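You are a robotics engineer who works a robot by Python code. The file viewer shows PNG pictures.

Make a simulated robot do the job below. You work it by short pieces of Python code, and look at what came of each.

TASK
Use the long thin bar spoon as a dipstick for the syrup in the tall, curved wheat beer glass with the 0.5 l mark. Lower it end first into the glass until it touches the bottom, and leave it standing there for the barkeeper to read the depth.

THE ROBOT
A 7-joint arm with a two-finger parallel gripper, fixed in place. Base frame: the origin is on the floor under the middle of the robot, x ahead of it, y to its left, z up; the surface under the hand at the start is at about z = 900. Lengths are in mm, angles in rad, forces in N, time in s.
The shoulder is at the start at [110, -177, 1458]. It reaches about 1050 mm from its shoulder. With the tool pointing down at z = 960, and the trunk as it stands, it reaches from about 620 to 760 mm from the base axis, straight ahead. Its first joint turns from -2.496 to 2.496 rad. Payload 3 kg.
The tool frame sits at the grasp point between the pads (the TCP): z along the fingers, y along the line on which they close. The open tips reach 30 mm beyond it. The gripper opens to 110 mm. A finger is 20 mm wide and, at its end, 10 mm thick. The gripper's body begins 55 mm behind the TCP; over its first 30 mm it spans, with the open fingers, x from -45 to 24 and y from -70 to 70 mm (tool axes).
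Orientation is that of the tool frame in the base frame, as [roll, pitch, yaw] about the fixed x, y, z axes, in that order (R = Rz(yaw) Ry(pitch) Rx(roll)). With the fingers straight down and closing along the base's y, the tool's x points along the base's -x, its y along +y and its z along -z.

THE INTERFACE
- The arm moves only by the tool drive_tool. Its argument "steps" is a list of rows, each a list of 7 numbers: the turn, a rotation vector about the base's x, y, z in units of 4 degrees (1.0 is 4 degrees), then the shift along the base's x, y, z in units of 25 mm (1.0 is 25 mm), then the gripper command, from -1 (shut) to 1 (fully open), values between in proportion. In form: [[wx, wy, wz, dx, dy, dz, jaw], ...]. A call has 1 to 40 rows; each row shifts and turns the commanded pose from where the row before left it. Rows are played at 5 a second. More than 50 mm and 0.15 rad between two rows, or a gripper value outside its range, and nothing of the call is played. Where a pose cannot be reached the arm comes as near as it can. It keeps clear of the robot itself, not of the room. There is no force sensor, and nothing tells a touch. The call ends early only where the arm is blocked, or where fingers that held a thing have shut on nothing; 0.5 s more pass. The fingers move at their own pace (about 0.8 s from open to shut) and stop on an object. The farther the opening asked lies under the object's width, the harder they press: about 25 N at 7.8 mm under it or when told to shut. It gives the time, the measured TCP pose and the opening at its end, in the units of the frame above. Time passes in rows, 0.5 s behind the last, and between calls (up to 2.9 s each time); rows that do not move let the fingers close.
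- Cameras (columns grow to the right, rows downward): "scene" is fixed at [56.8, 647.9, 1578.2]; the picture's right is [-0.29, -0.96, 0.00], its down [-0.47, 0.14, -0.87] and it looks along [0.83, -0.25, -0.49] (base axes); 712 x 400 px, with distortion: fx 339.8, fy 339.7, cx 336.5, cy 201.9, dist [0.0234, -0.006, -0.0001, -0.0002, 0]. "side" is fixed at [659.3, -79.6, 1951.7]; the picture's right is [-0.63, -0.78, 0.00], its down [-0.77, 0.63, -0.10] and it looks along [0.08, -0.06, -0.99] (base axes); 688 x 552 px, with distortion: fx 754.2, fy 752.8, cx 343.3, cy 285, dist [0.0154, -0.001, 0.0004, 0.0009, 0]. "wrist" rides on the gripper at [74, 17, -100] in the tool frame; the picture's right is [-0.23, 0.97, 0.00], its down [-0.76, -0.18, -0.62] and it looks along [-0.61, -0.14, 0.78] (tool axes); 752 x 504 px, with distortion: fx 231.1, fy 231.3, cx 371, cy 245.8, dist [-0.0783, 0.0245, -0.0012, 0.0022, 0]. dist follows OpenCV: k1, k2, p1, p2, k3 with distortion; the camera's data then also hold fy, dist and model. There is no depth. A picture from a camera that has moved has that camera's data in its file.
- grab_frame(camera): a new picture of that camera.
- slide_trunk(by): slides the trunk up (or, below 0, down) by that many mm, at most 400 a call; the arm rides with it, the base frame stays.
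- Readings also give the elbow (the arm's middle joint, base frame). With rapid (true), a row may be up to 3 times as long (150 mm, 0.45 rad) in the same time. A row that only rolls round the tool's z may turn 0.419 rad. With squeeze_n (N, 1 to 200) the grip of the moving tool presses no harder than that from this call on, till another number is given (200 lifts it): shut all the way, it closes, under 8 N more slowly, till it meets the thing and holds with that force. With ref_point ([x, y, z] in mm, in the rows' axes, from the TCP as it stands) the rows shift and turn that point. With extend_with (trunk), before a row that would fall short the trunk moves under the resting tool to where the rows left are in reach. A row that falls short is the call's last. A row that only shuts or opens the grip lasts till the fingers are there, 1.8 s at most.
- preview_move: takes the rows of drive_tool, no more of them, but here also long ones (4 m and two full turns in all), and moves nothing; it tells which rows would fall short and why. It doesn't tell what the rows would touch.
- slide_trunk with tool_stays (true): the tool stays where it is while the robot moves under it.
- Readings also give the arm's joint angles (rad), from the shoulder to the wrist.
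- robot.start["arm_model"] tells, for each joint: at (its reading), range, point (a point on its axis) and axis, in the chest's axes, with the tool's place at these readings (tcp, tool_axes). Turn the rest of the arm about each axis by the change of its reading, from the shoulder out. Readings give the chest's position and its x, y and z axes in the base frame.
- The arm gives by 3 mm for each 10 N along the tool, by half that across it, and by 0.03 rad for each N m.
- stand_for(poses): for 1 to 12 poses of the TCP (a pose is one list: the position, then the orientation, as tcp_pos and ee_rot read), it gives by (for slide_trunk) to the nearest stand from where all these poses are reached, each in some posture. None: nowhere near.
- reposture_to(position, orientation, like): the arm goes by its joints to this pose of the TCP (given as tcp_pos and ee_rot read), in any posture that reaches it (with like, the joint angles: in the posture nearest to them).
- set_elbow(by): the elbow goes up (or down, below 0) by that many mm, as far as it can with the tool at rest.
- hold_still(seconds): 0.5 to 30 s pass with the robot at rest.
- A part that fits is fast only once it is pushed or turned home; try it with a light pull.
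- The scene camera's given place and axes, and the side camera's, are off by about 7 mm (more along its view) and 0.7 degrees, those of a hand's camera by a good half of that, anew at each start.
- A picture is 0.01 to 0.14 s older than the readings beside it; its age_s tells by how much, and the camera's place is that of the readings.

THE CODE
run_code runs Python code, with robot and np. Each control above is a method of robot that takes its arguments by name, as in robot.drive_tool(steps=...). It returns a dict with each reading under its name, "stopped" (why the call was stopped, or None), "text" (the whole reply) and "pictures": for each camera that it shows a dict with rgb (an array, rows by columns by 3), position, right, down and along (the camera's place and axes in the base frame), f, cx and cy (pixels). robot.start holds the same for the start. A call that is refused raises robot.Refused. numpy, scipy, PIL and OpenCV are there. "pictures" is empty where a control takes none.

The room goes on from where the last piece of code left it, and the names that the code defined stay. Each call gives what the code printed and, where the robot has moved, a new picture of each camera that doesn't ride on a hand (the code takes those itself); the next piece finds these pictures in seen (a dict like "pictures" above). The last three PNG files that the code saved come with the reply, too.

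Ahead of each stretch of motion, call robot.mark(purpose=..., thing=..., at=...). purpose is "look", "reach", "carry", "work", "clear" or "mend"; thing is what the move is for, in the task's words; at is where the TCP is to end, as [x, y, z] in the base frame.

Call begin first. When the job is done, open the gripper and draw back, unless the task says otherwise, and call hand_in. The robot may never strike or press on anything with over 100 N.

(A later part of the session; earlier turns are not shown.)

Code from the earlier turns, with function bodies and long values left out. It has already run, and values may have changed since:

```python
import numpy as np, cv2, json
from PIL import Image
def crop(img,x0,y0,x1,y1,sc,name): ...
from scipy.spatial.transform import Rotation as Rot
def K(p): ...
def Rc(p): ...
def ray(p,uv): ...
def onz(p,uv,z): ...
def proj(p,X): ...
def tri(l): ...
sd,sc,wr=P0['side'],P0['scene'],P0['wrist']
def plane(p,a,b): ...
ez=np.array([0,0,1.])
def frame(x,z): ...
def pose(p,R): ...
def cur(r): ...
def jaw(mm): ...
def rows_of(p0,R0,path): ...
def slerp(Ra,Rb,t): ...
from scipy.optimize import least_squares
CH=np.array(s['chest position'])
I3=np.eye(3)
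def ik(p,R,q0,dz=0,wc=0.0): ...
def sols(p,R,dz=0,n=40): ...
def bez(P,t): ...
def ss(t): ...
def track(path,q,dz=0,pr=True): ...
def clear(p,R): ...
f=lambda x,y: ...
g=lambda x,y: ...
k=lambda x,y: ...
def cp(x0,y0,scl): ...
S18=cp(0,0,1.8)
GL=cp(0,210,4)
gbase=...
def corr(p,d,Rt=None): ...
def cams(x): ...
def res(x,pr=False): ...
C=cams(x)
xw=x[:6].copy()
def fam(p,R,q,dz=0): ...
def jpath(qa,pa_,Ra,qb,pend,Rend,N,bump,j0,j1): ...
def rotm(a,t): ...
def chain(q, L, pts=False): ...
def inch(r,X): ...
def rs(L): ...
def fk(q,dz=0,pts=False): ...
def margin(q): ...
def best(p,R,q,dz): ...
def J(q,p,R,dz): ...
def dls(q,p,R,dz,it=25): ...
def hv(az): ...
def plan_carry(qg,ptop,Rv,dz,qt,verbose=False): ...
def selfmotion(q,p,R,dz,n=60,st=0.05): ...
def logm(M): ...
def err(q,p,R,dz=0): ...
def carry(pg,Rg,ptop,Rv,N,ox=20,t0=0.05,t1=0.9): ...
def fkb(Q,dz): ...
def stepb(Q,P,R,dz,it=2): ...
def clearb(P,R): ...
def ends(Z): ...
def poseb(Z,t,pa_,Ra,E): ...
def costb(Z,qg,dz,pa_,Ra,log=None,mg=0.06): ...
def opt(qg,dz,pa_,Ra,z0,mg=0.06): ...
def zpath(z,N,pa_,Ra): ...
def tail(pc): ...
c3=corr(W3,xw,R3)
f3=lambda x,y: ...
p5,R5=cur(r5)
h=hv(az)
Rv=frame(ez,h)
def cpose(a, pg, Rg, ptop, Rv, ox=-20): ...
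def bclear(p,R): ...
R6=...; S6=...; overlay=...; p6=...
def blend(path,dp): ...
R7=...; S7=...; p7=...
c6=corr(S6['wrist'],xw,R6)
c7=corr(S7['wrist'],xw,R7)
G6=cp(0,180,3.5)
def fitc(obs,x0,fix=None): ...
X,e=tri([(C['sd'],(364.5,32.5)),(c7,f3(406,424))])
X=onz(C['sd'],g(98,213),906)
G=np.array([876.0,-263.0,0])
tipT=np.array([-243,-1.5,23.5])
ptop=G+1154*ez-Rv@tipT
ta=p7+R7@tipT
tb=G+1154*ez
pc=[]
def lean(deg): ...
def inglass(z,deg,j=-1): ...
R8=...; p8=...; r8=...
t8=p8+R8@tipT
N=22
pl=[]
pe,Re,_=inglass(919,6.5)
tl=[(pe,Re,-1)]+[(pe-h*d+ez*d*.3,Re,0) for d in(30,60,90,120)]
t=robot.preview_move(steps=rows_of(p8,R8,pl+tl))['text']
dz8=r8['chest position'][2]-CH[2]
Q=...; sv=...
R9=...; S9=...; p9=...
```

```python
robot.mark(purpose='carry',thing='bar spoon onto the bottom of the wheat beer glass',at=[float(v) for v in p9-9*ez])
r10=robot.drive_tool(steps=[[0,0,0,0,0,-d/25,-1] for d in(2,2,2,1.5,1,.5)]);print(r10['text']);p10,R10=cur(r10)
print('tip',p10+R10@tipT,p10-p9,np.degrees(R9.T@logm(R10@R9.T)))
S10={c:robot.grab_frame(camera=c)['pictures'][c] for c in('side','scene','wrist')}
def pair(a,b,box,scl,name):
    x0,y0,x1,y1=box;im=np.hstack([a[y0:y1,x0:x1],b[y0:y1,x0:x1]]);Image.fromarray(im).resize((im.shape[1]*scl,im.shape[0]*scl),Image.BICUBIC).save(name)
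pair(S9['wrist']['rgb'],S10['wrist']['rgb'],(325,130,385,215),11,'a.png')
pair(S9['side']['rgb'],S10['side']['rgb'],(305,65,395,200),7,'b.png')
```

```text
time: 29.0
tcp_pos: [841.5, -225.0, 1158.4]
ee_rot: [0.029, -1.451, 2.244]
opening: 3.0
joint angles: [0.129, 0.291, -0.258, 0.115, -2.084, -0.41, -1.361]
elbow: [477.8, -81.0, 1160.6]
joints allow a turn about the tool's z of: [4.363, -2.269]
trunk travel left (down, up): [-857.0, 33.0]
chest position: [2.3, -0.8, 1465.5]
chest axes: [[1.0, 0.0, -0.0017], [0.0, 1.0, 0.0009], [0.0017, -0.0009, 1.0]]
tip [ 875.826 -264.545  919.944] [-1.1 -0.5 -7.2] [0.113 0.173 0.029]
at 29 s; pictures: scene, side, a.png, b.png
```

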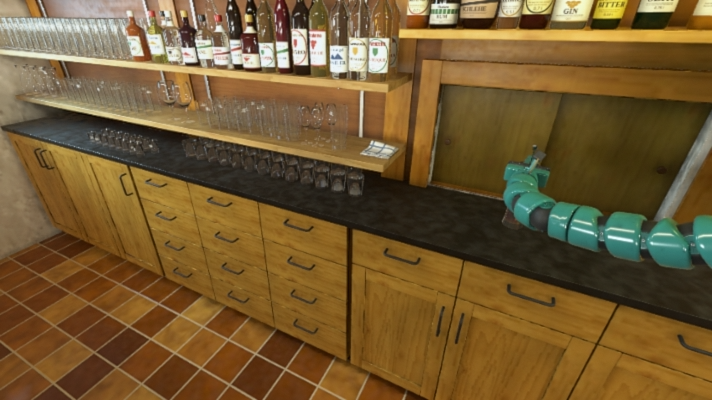

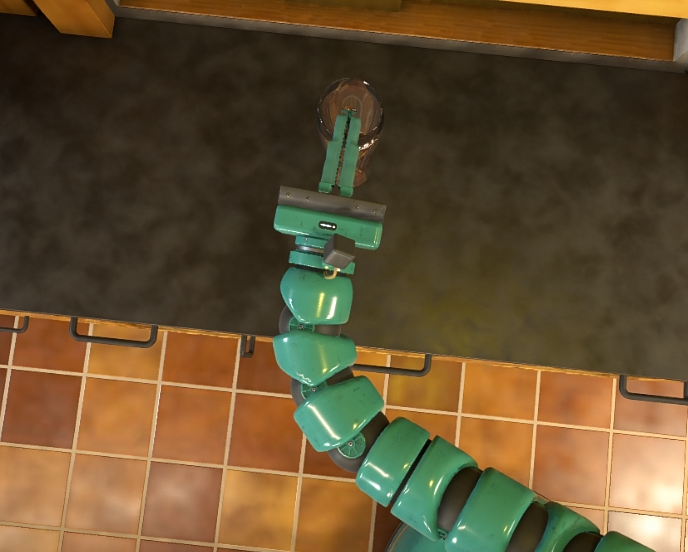

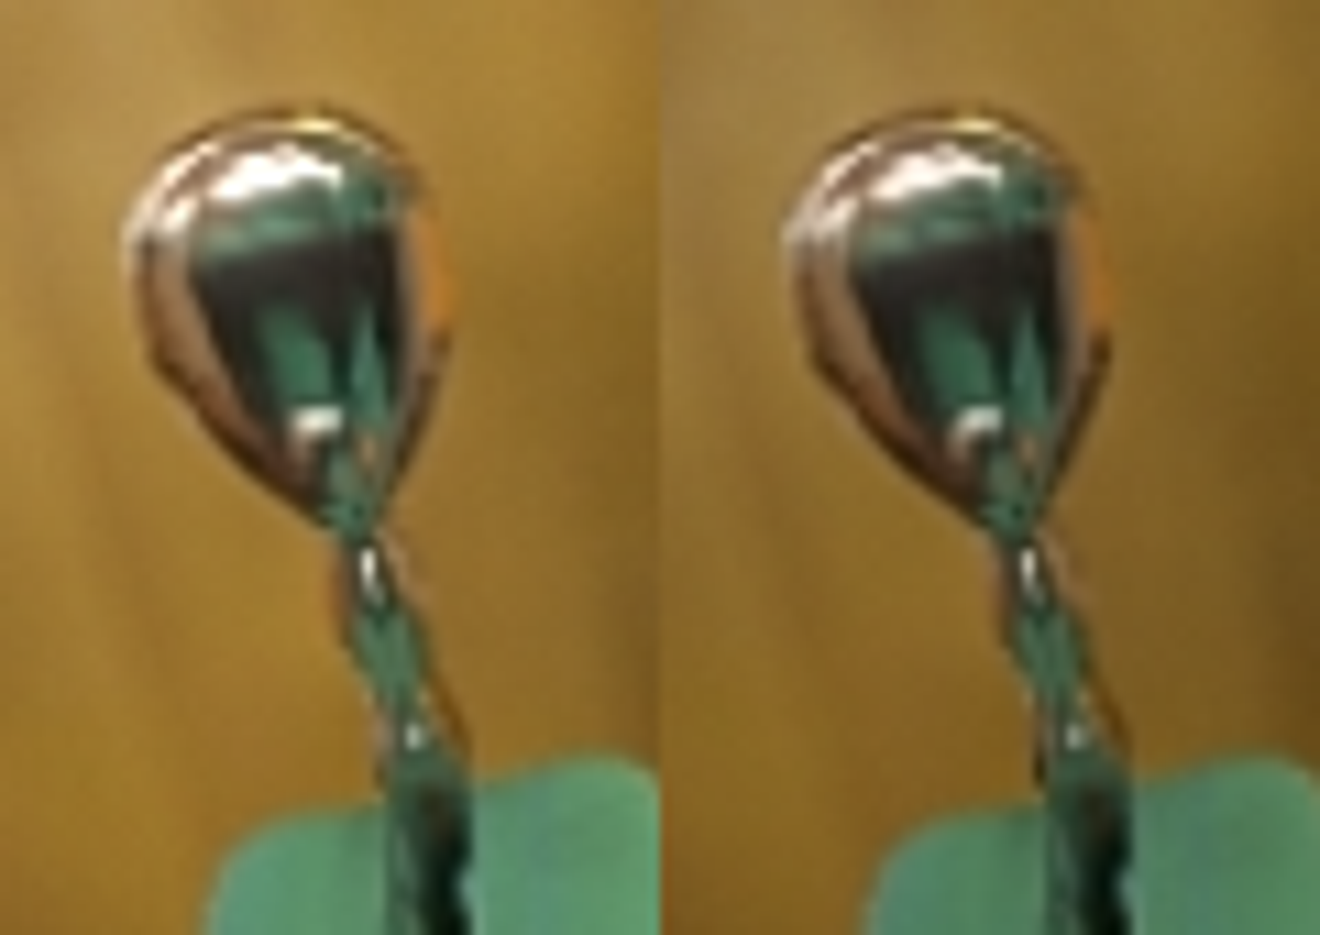

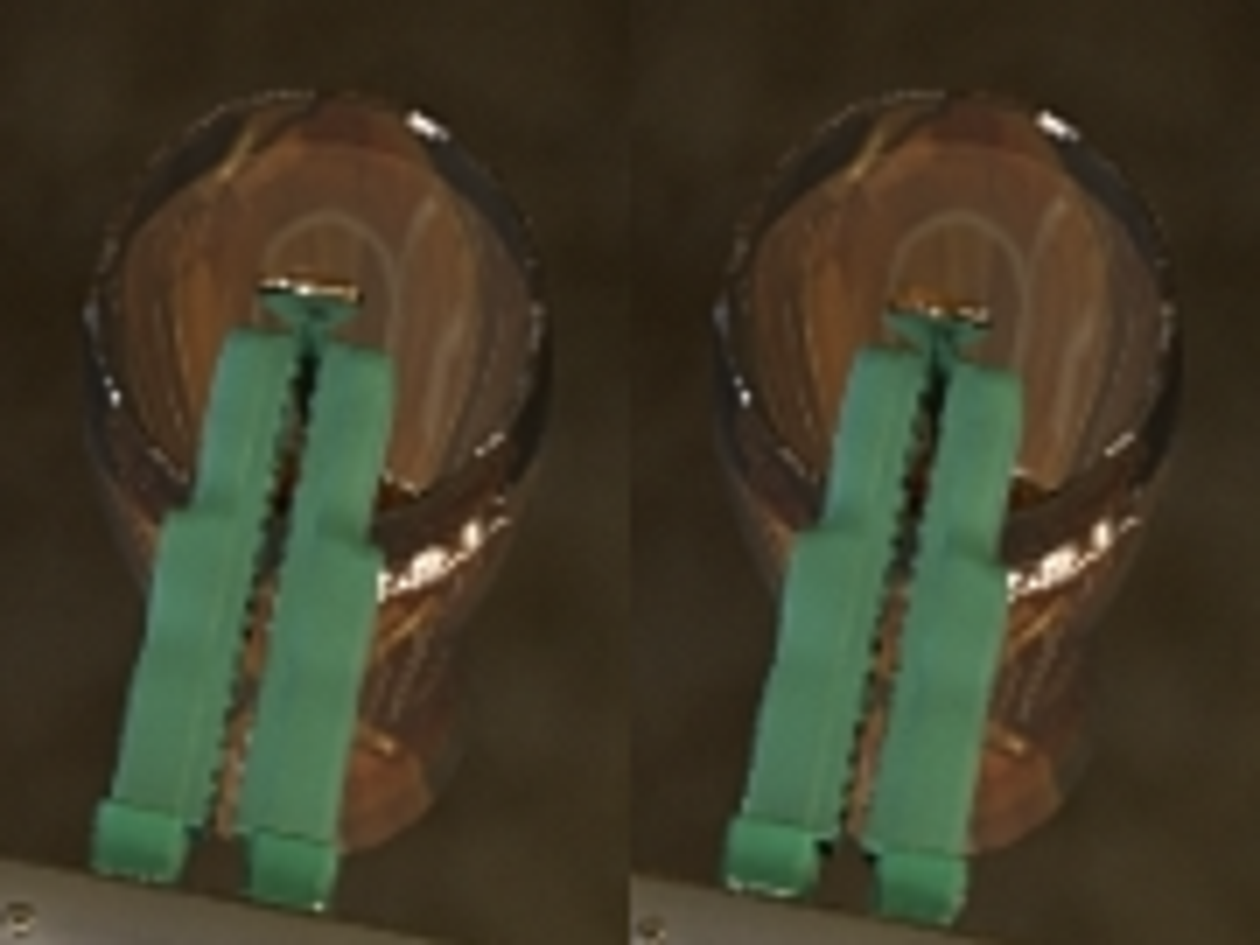

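```python
pout=p10-h*110+ez*50
robot.mark(purpose='clear',thing='bar spoon',at=[float(v) for v in pout])
r11=robot.drive_tool(steps=[[0,0,0,0,0,0,jaw(50)]]);print(r11['text']);p11,R11=cur(r11)
S11={c:robot.grab_frame(camera=c)['pictures'][c] for c in('side','scene','wrist')}
crop(S11['wrist']['rgb'],250,70,490,320,4,'a.png')
pair(S10['side']['rgb'],S11['side']['rgb'],(295,65,405,200),6,'b.png')
```

```text
time: 30.0
tcp_pos: [843.1, -224.3, 1155.9]
ee_rot: [0.03, -1.456, 2.239]
opening: 50.3
joint angles: [0.131, 0.29, -0.26, 0.117, -2.08, -0.41, -1.367]
elbow: [476.1, -79.0, 1156.2]
joints allow a turn about the tool's z of: [4.363, -2.269]
trunk travel left (down, up): [-857.0, 33.0]
chest position: [3.1, -2.0, 1465.9]
chest axes: [[1.0, 0.0, -0.0021], [0.0, 1.0, 0.0011], [0.0021, -0.0011, 1.0]]
at 30 s; pictures: scene, side, a.png, b.png
```

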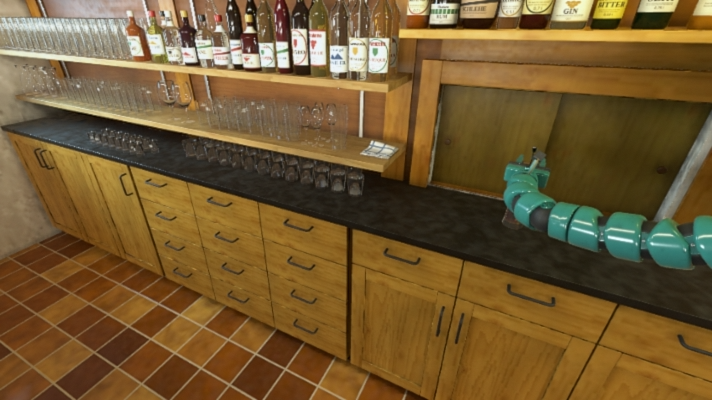

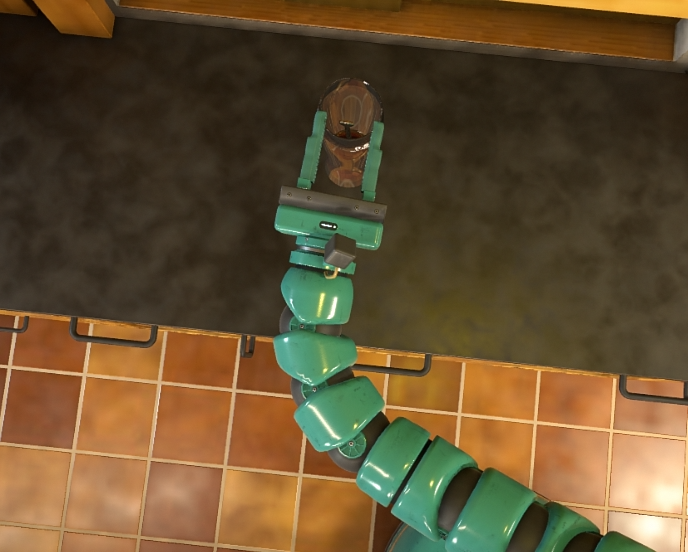

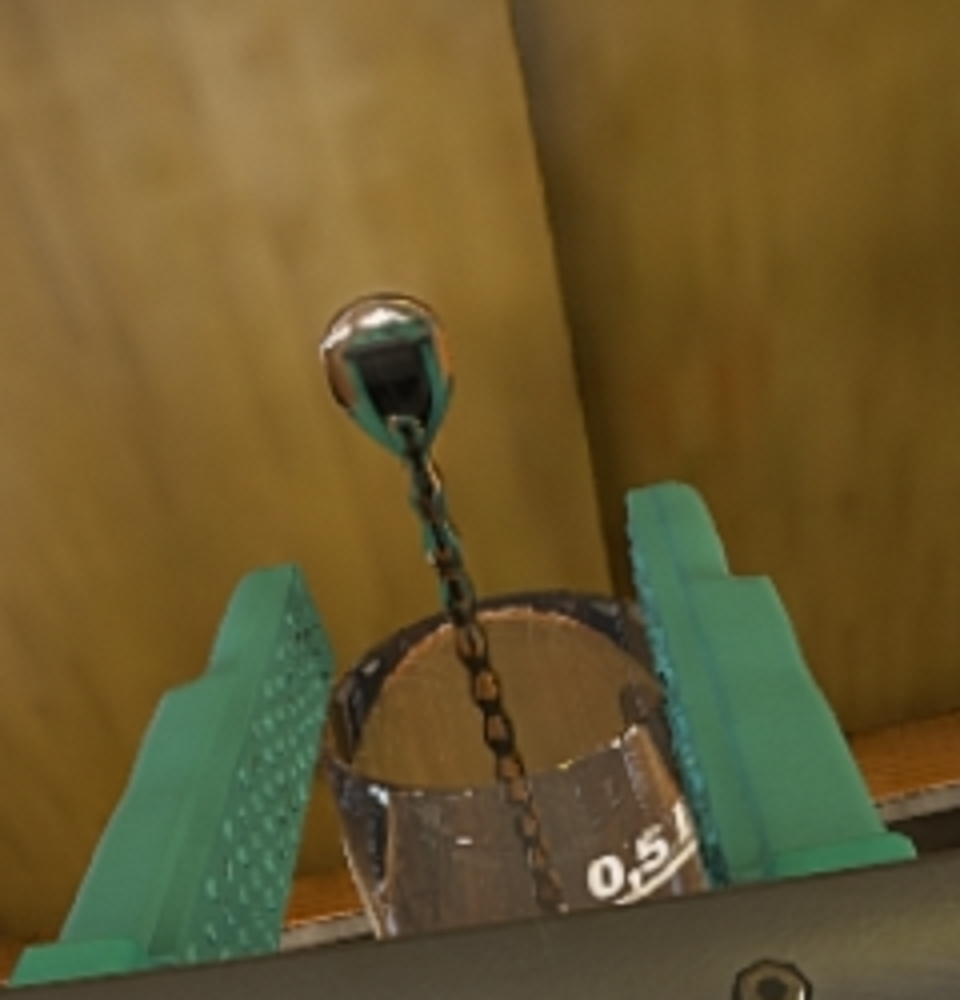

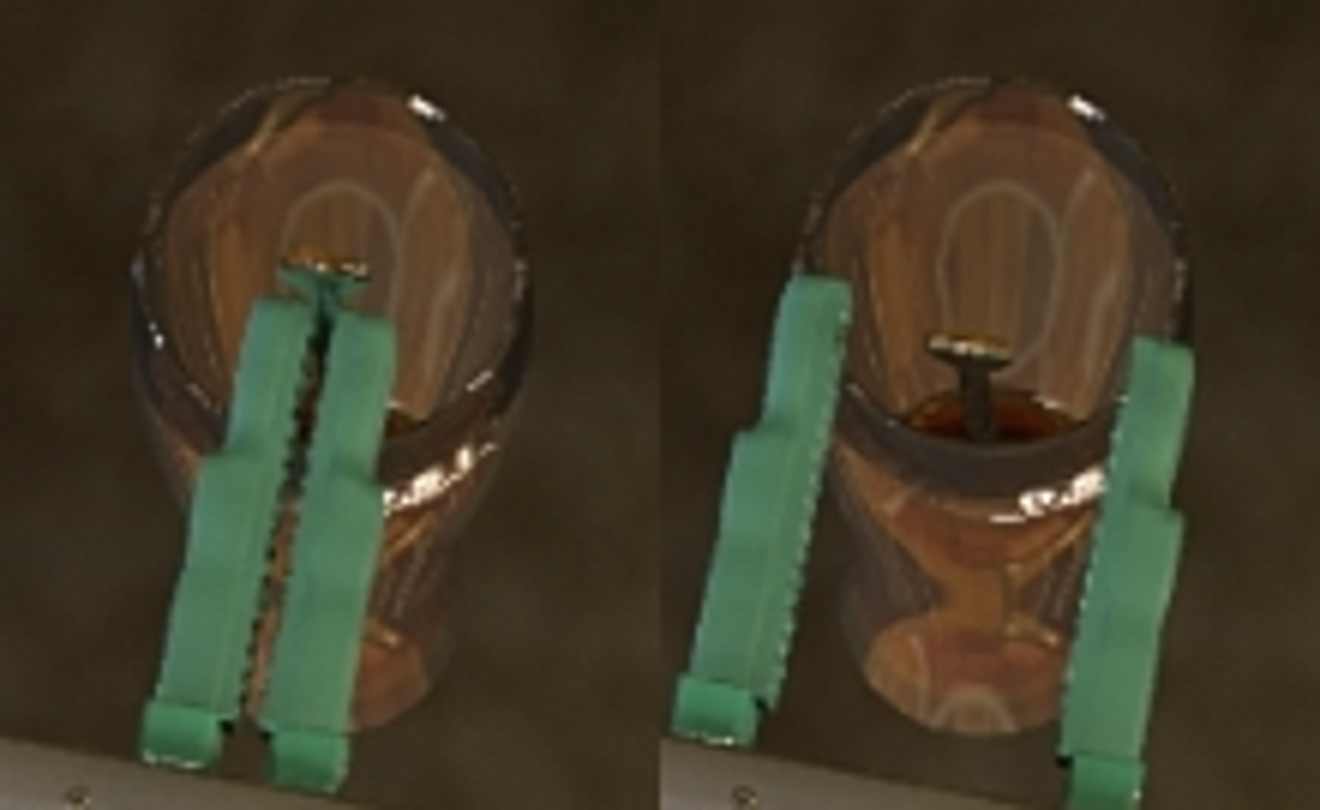

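```python
N=9;pout=p11-h*125+ez*45
po=[(p11+(pout-p11)*ss(t),R11,jaw(50+60*min(1,1.3*t))) for t in np.arange(1,N+1)/N]
rows=rows_of(p11,R11,po);t=robot.preview_move(steps=rows)['text'];print(t)
if t.startswith('every'):
    robot.mark(purpose='clear',thing='bar spoon',at=[float(v) for v in pout])
    r12=robot.drive_tool(steps=rows);print(r12['text']);p12,R12=cur(r12)
    S12={c:robot.grab_frame(camera=c)['pictures'][c] for c in('side','scene','wrist')}
    crop(S12['wrist']['rgb'],250,70,490,320,4,'a.png')
    pair(sd['rgb'],S12['side']['rgb'],(295,65,405,200),6,'b.png')
    pair(sc['rgb'],S12['scene']['rgb'],(480,120,580,245),6,'c.png')
```

```text
every row is in reach
time: 32.1
tcp_pos: [762.1, -128.5, 1201.0]
ee_rot: [-0.007, -1.454, 2.275]
opening: 110.1
joint angles: [0.007, 0.209, -0.363, 0.232, -2.229, -0.422, -1.649]
elbow: [402.2, 1.7, 1149.1]
joints allow a turn about the tool's z of: [4.712, -1.571]
trunk travel left (down, up): [-857.0, 33.0]
chest position: [2.9, -1.4, 1465.7]
chest axes: [[1.0, 0.0, -0.0017], [0.0, 1.0, 0.0007], [0.0017, -0.0007, 1.0]]
at 32 s; pictures: scene, side, a.png, b.png, c.png
```

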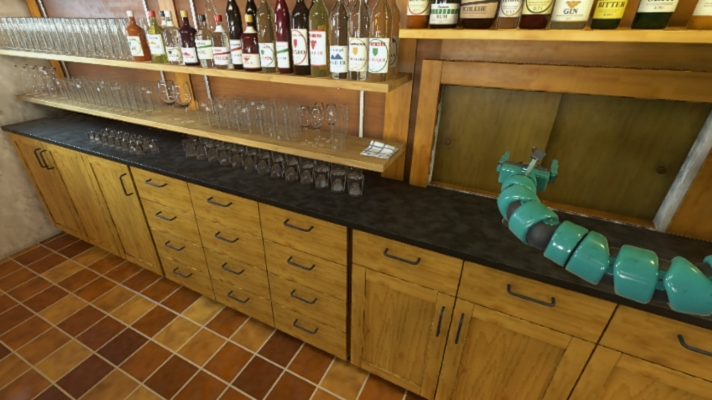

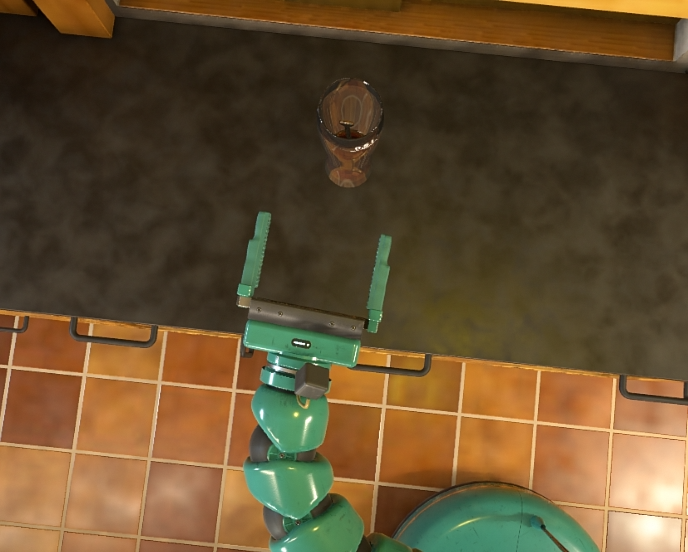

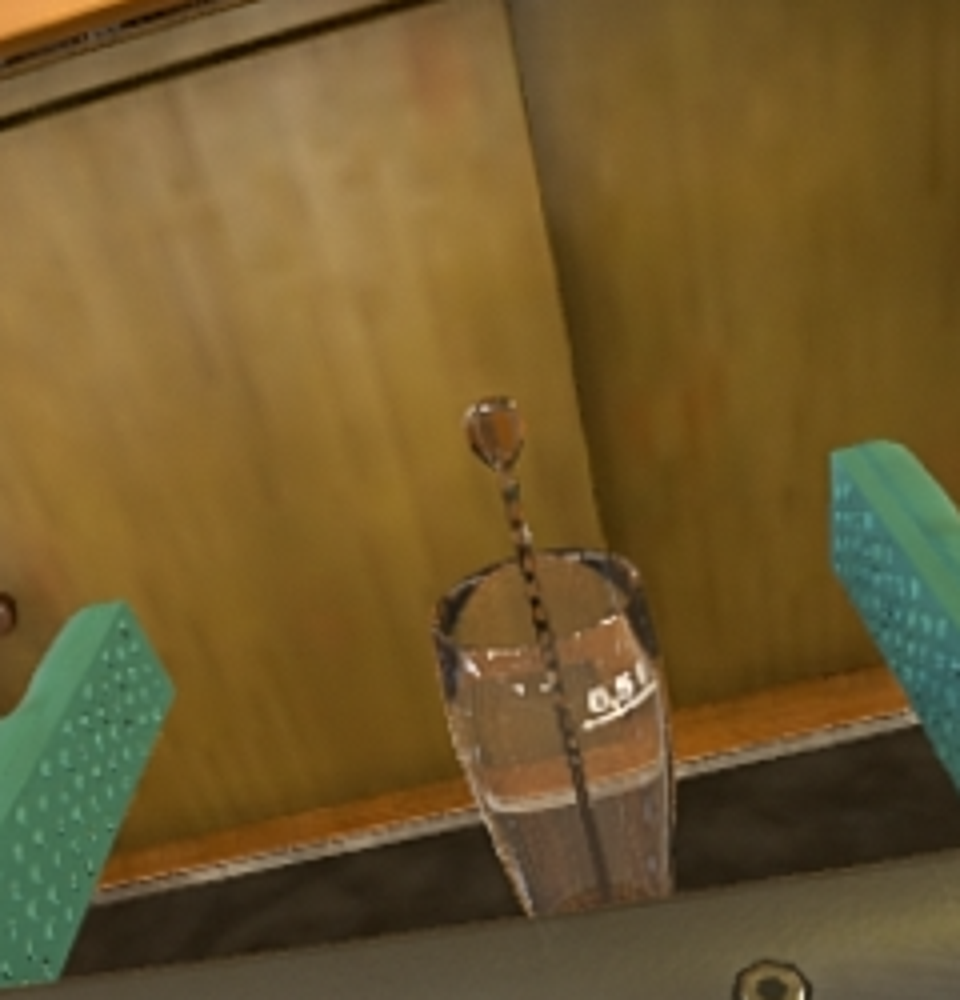

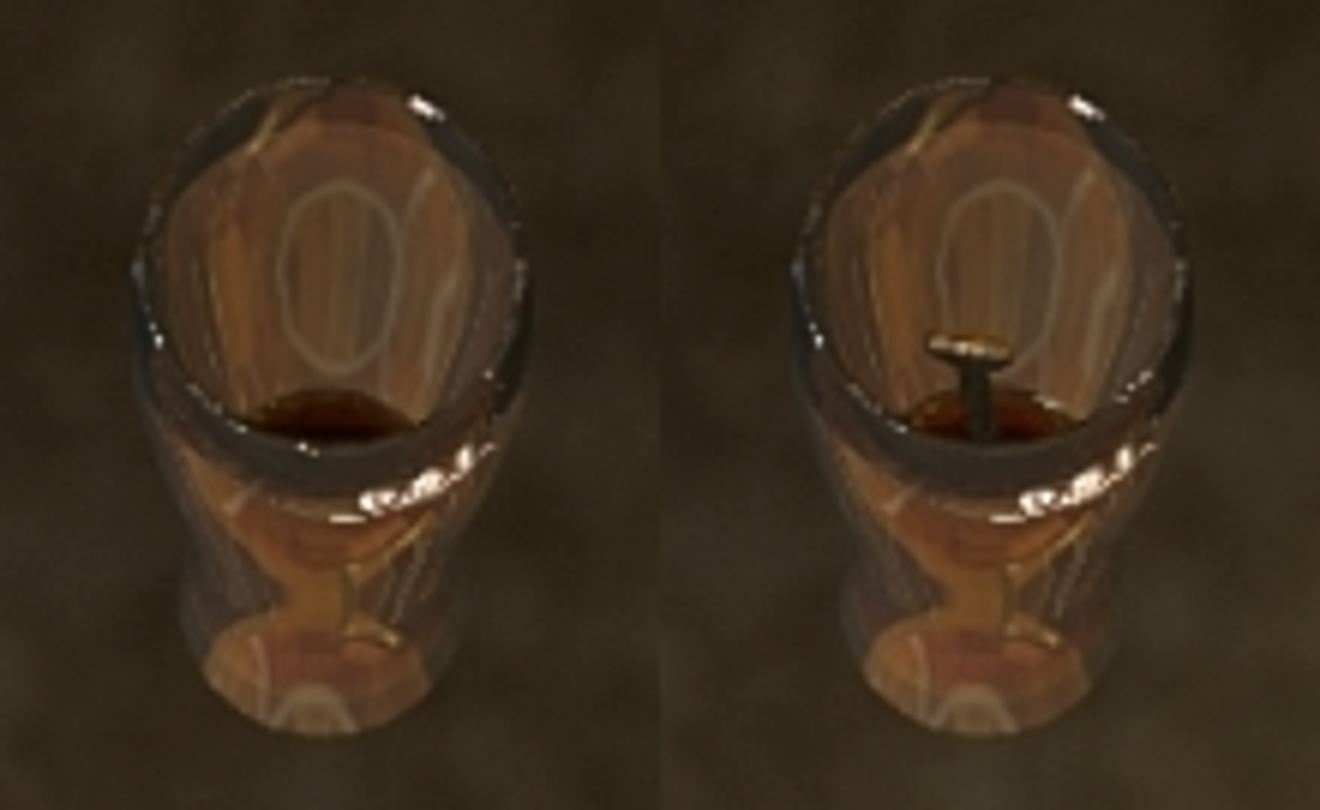

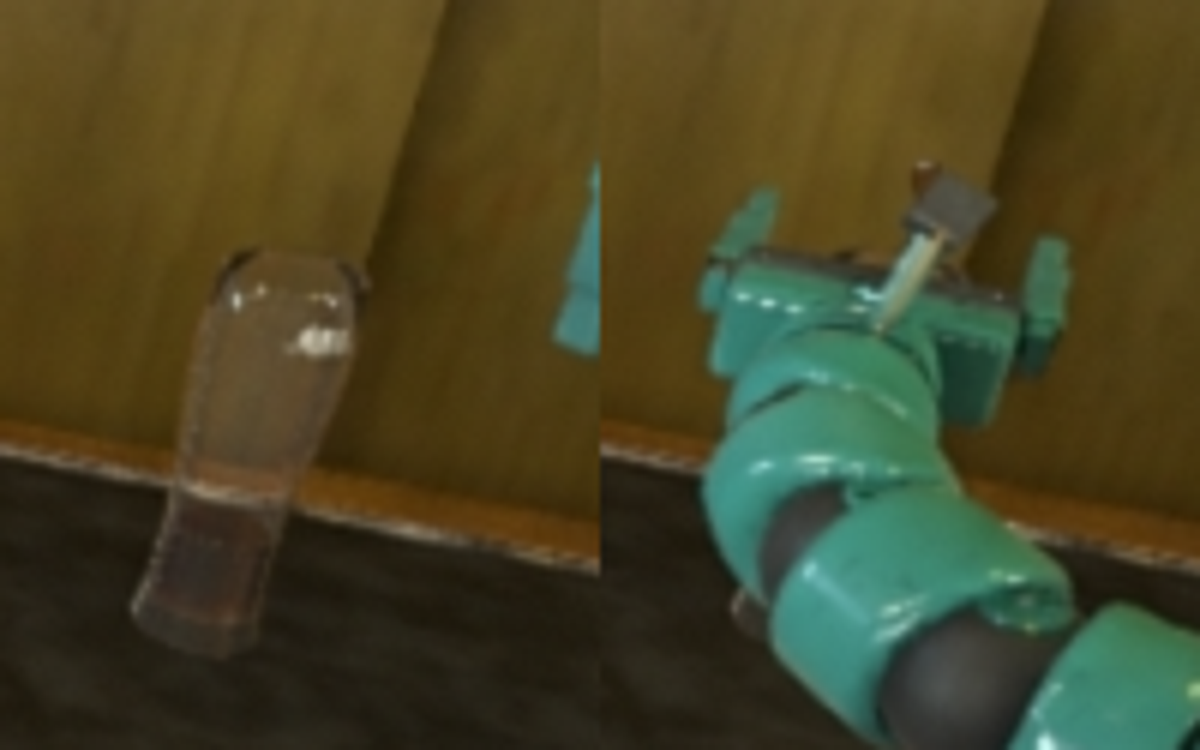

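```python
c12=corr(S12['wrist'],xw,R12);c11=corr(S11['wrist'],xw,R11);Fw=cp(250,70,4)
X,e=tri([(c12,Fw([(494,424)])[0]),(c11,Fw([(387,358)])[0]),(C['sd'],cp(295,65,6)([(310,352)])[0])]);print('knob',X,e)
d=np.linalg.norm(X[:2]-G[:2]);print('lean deg',np.degrees(np.arcsin(d/285)),'tip z',X[2]-np.sqrt(285**2-d**2))
```

```text
knob [ 850.384 -233.952 1200.418] [1.4, 0.7, 1.7]
lean deg 7.810325474935672 tip z 918.061744013431
at 32 s; pictures: none, as the robot has not moved
```

Request:
hand_in()

```text
Handed in.
```

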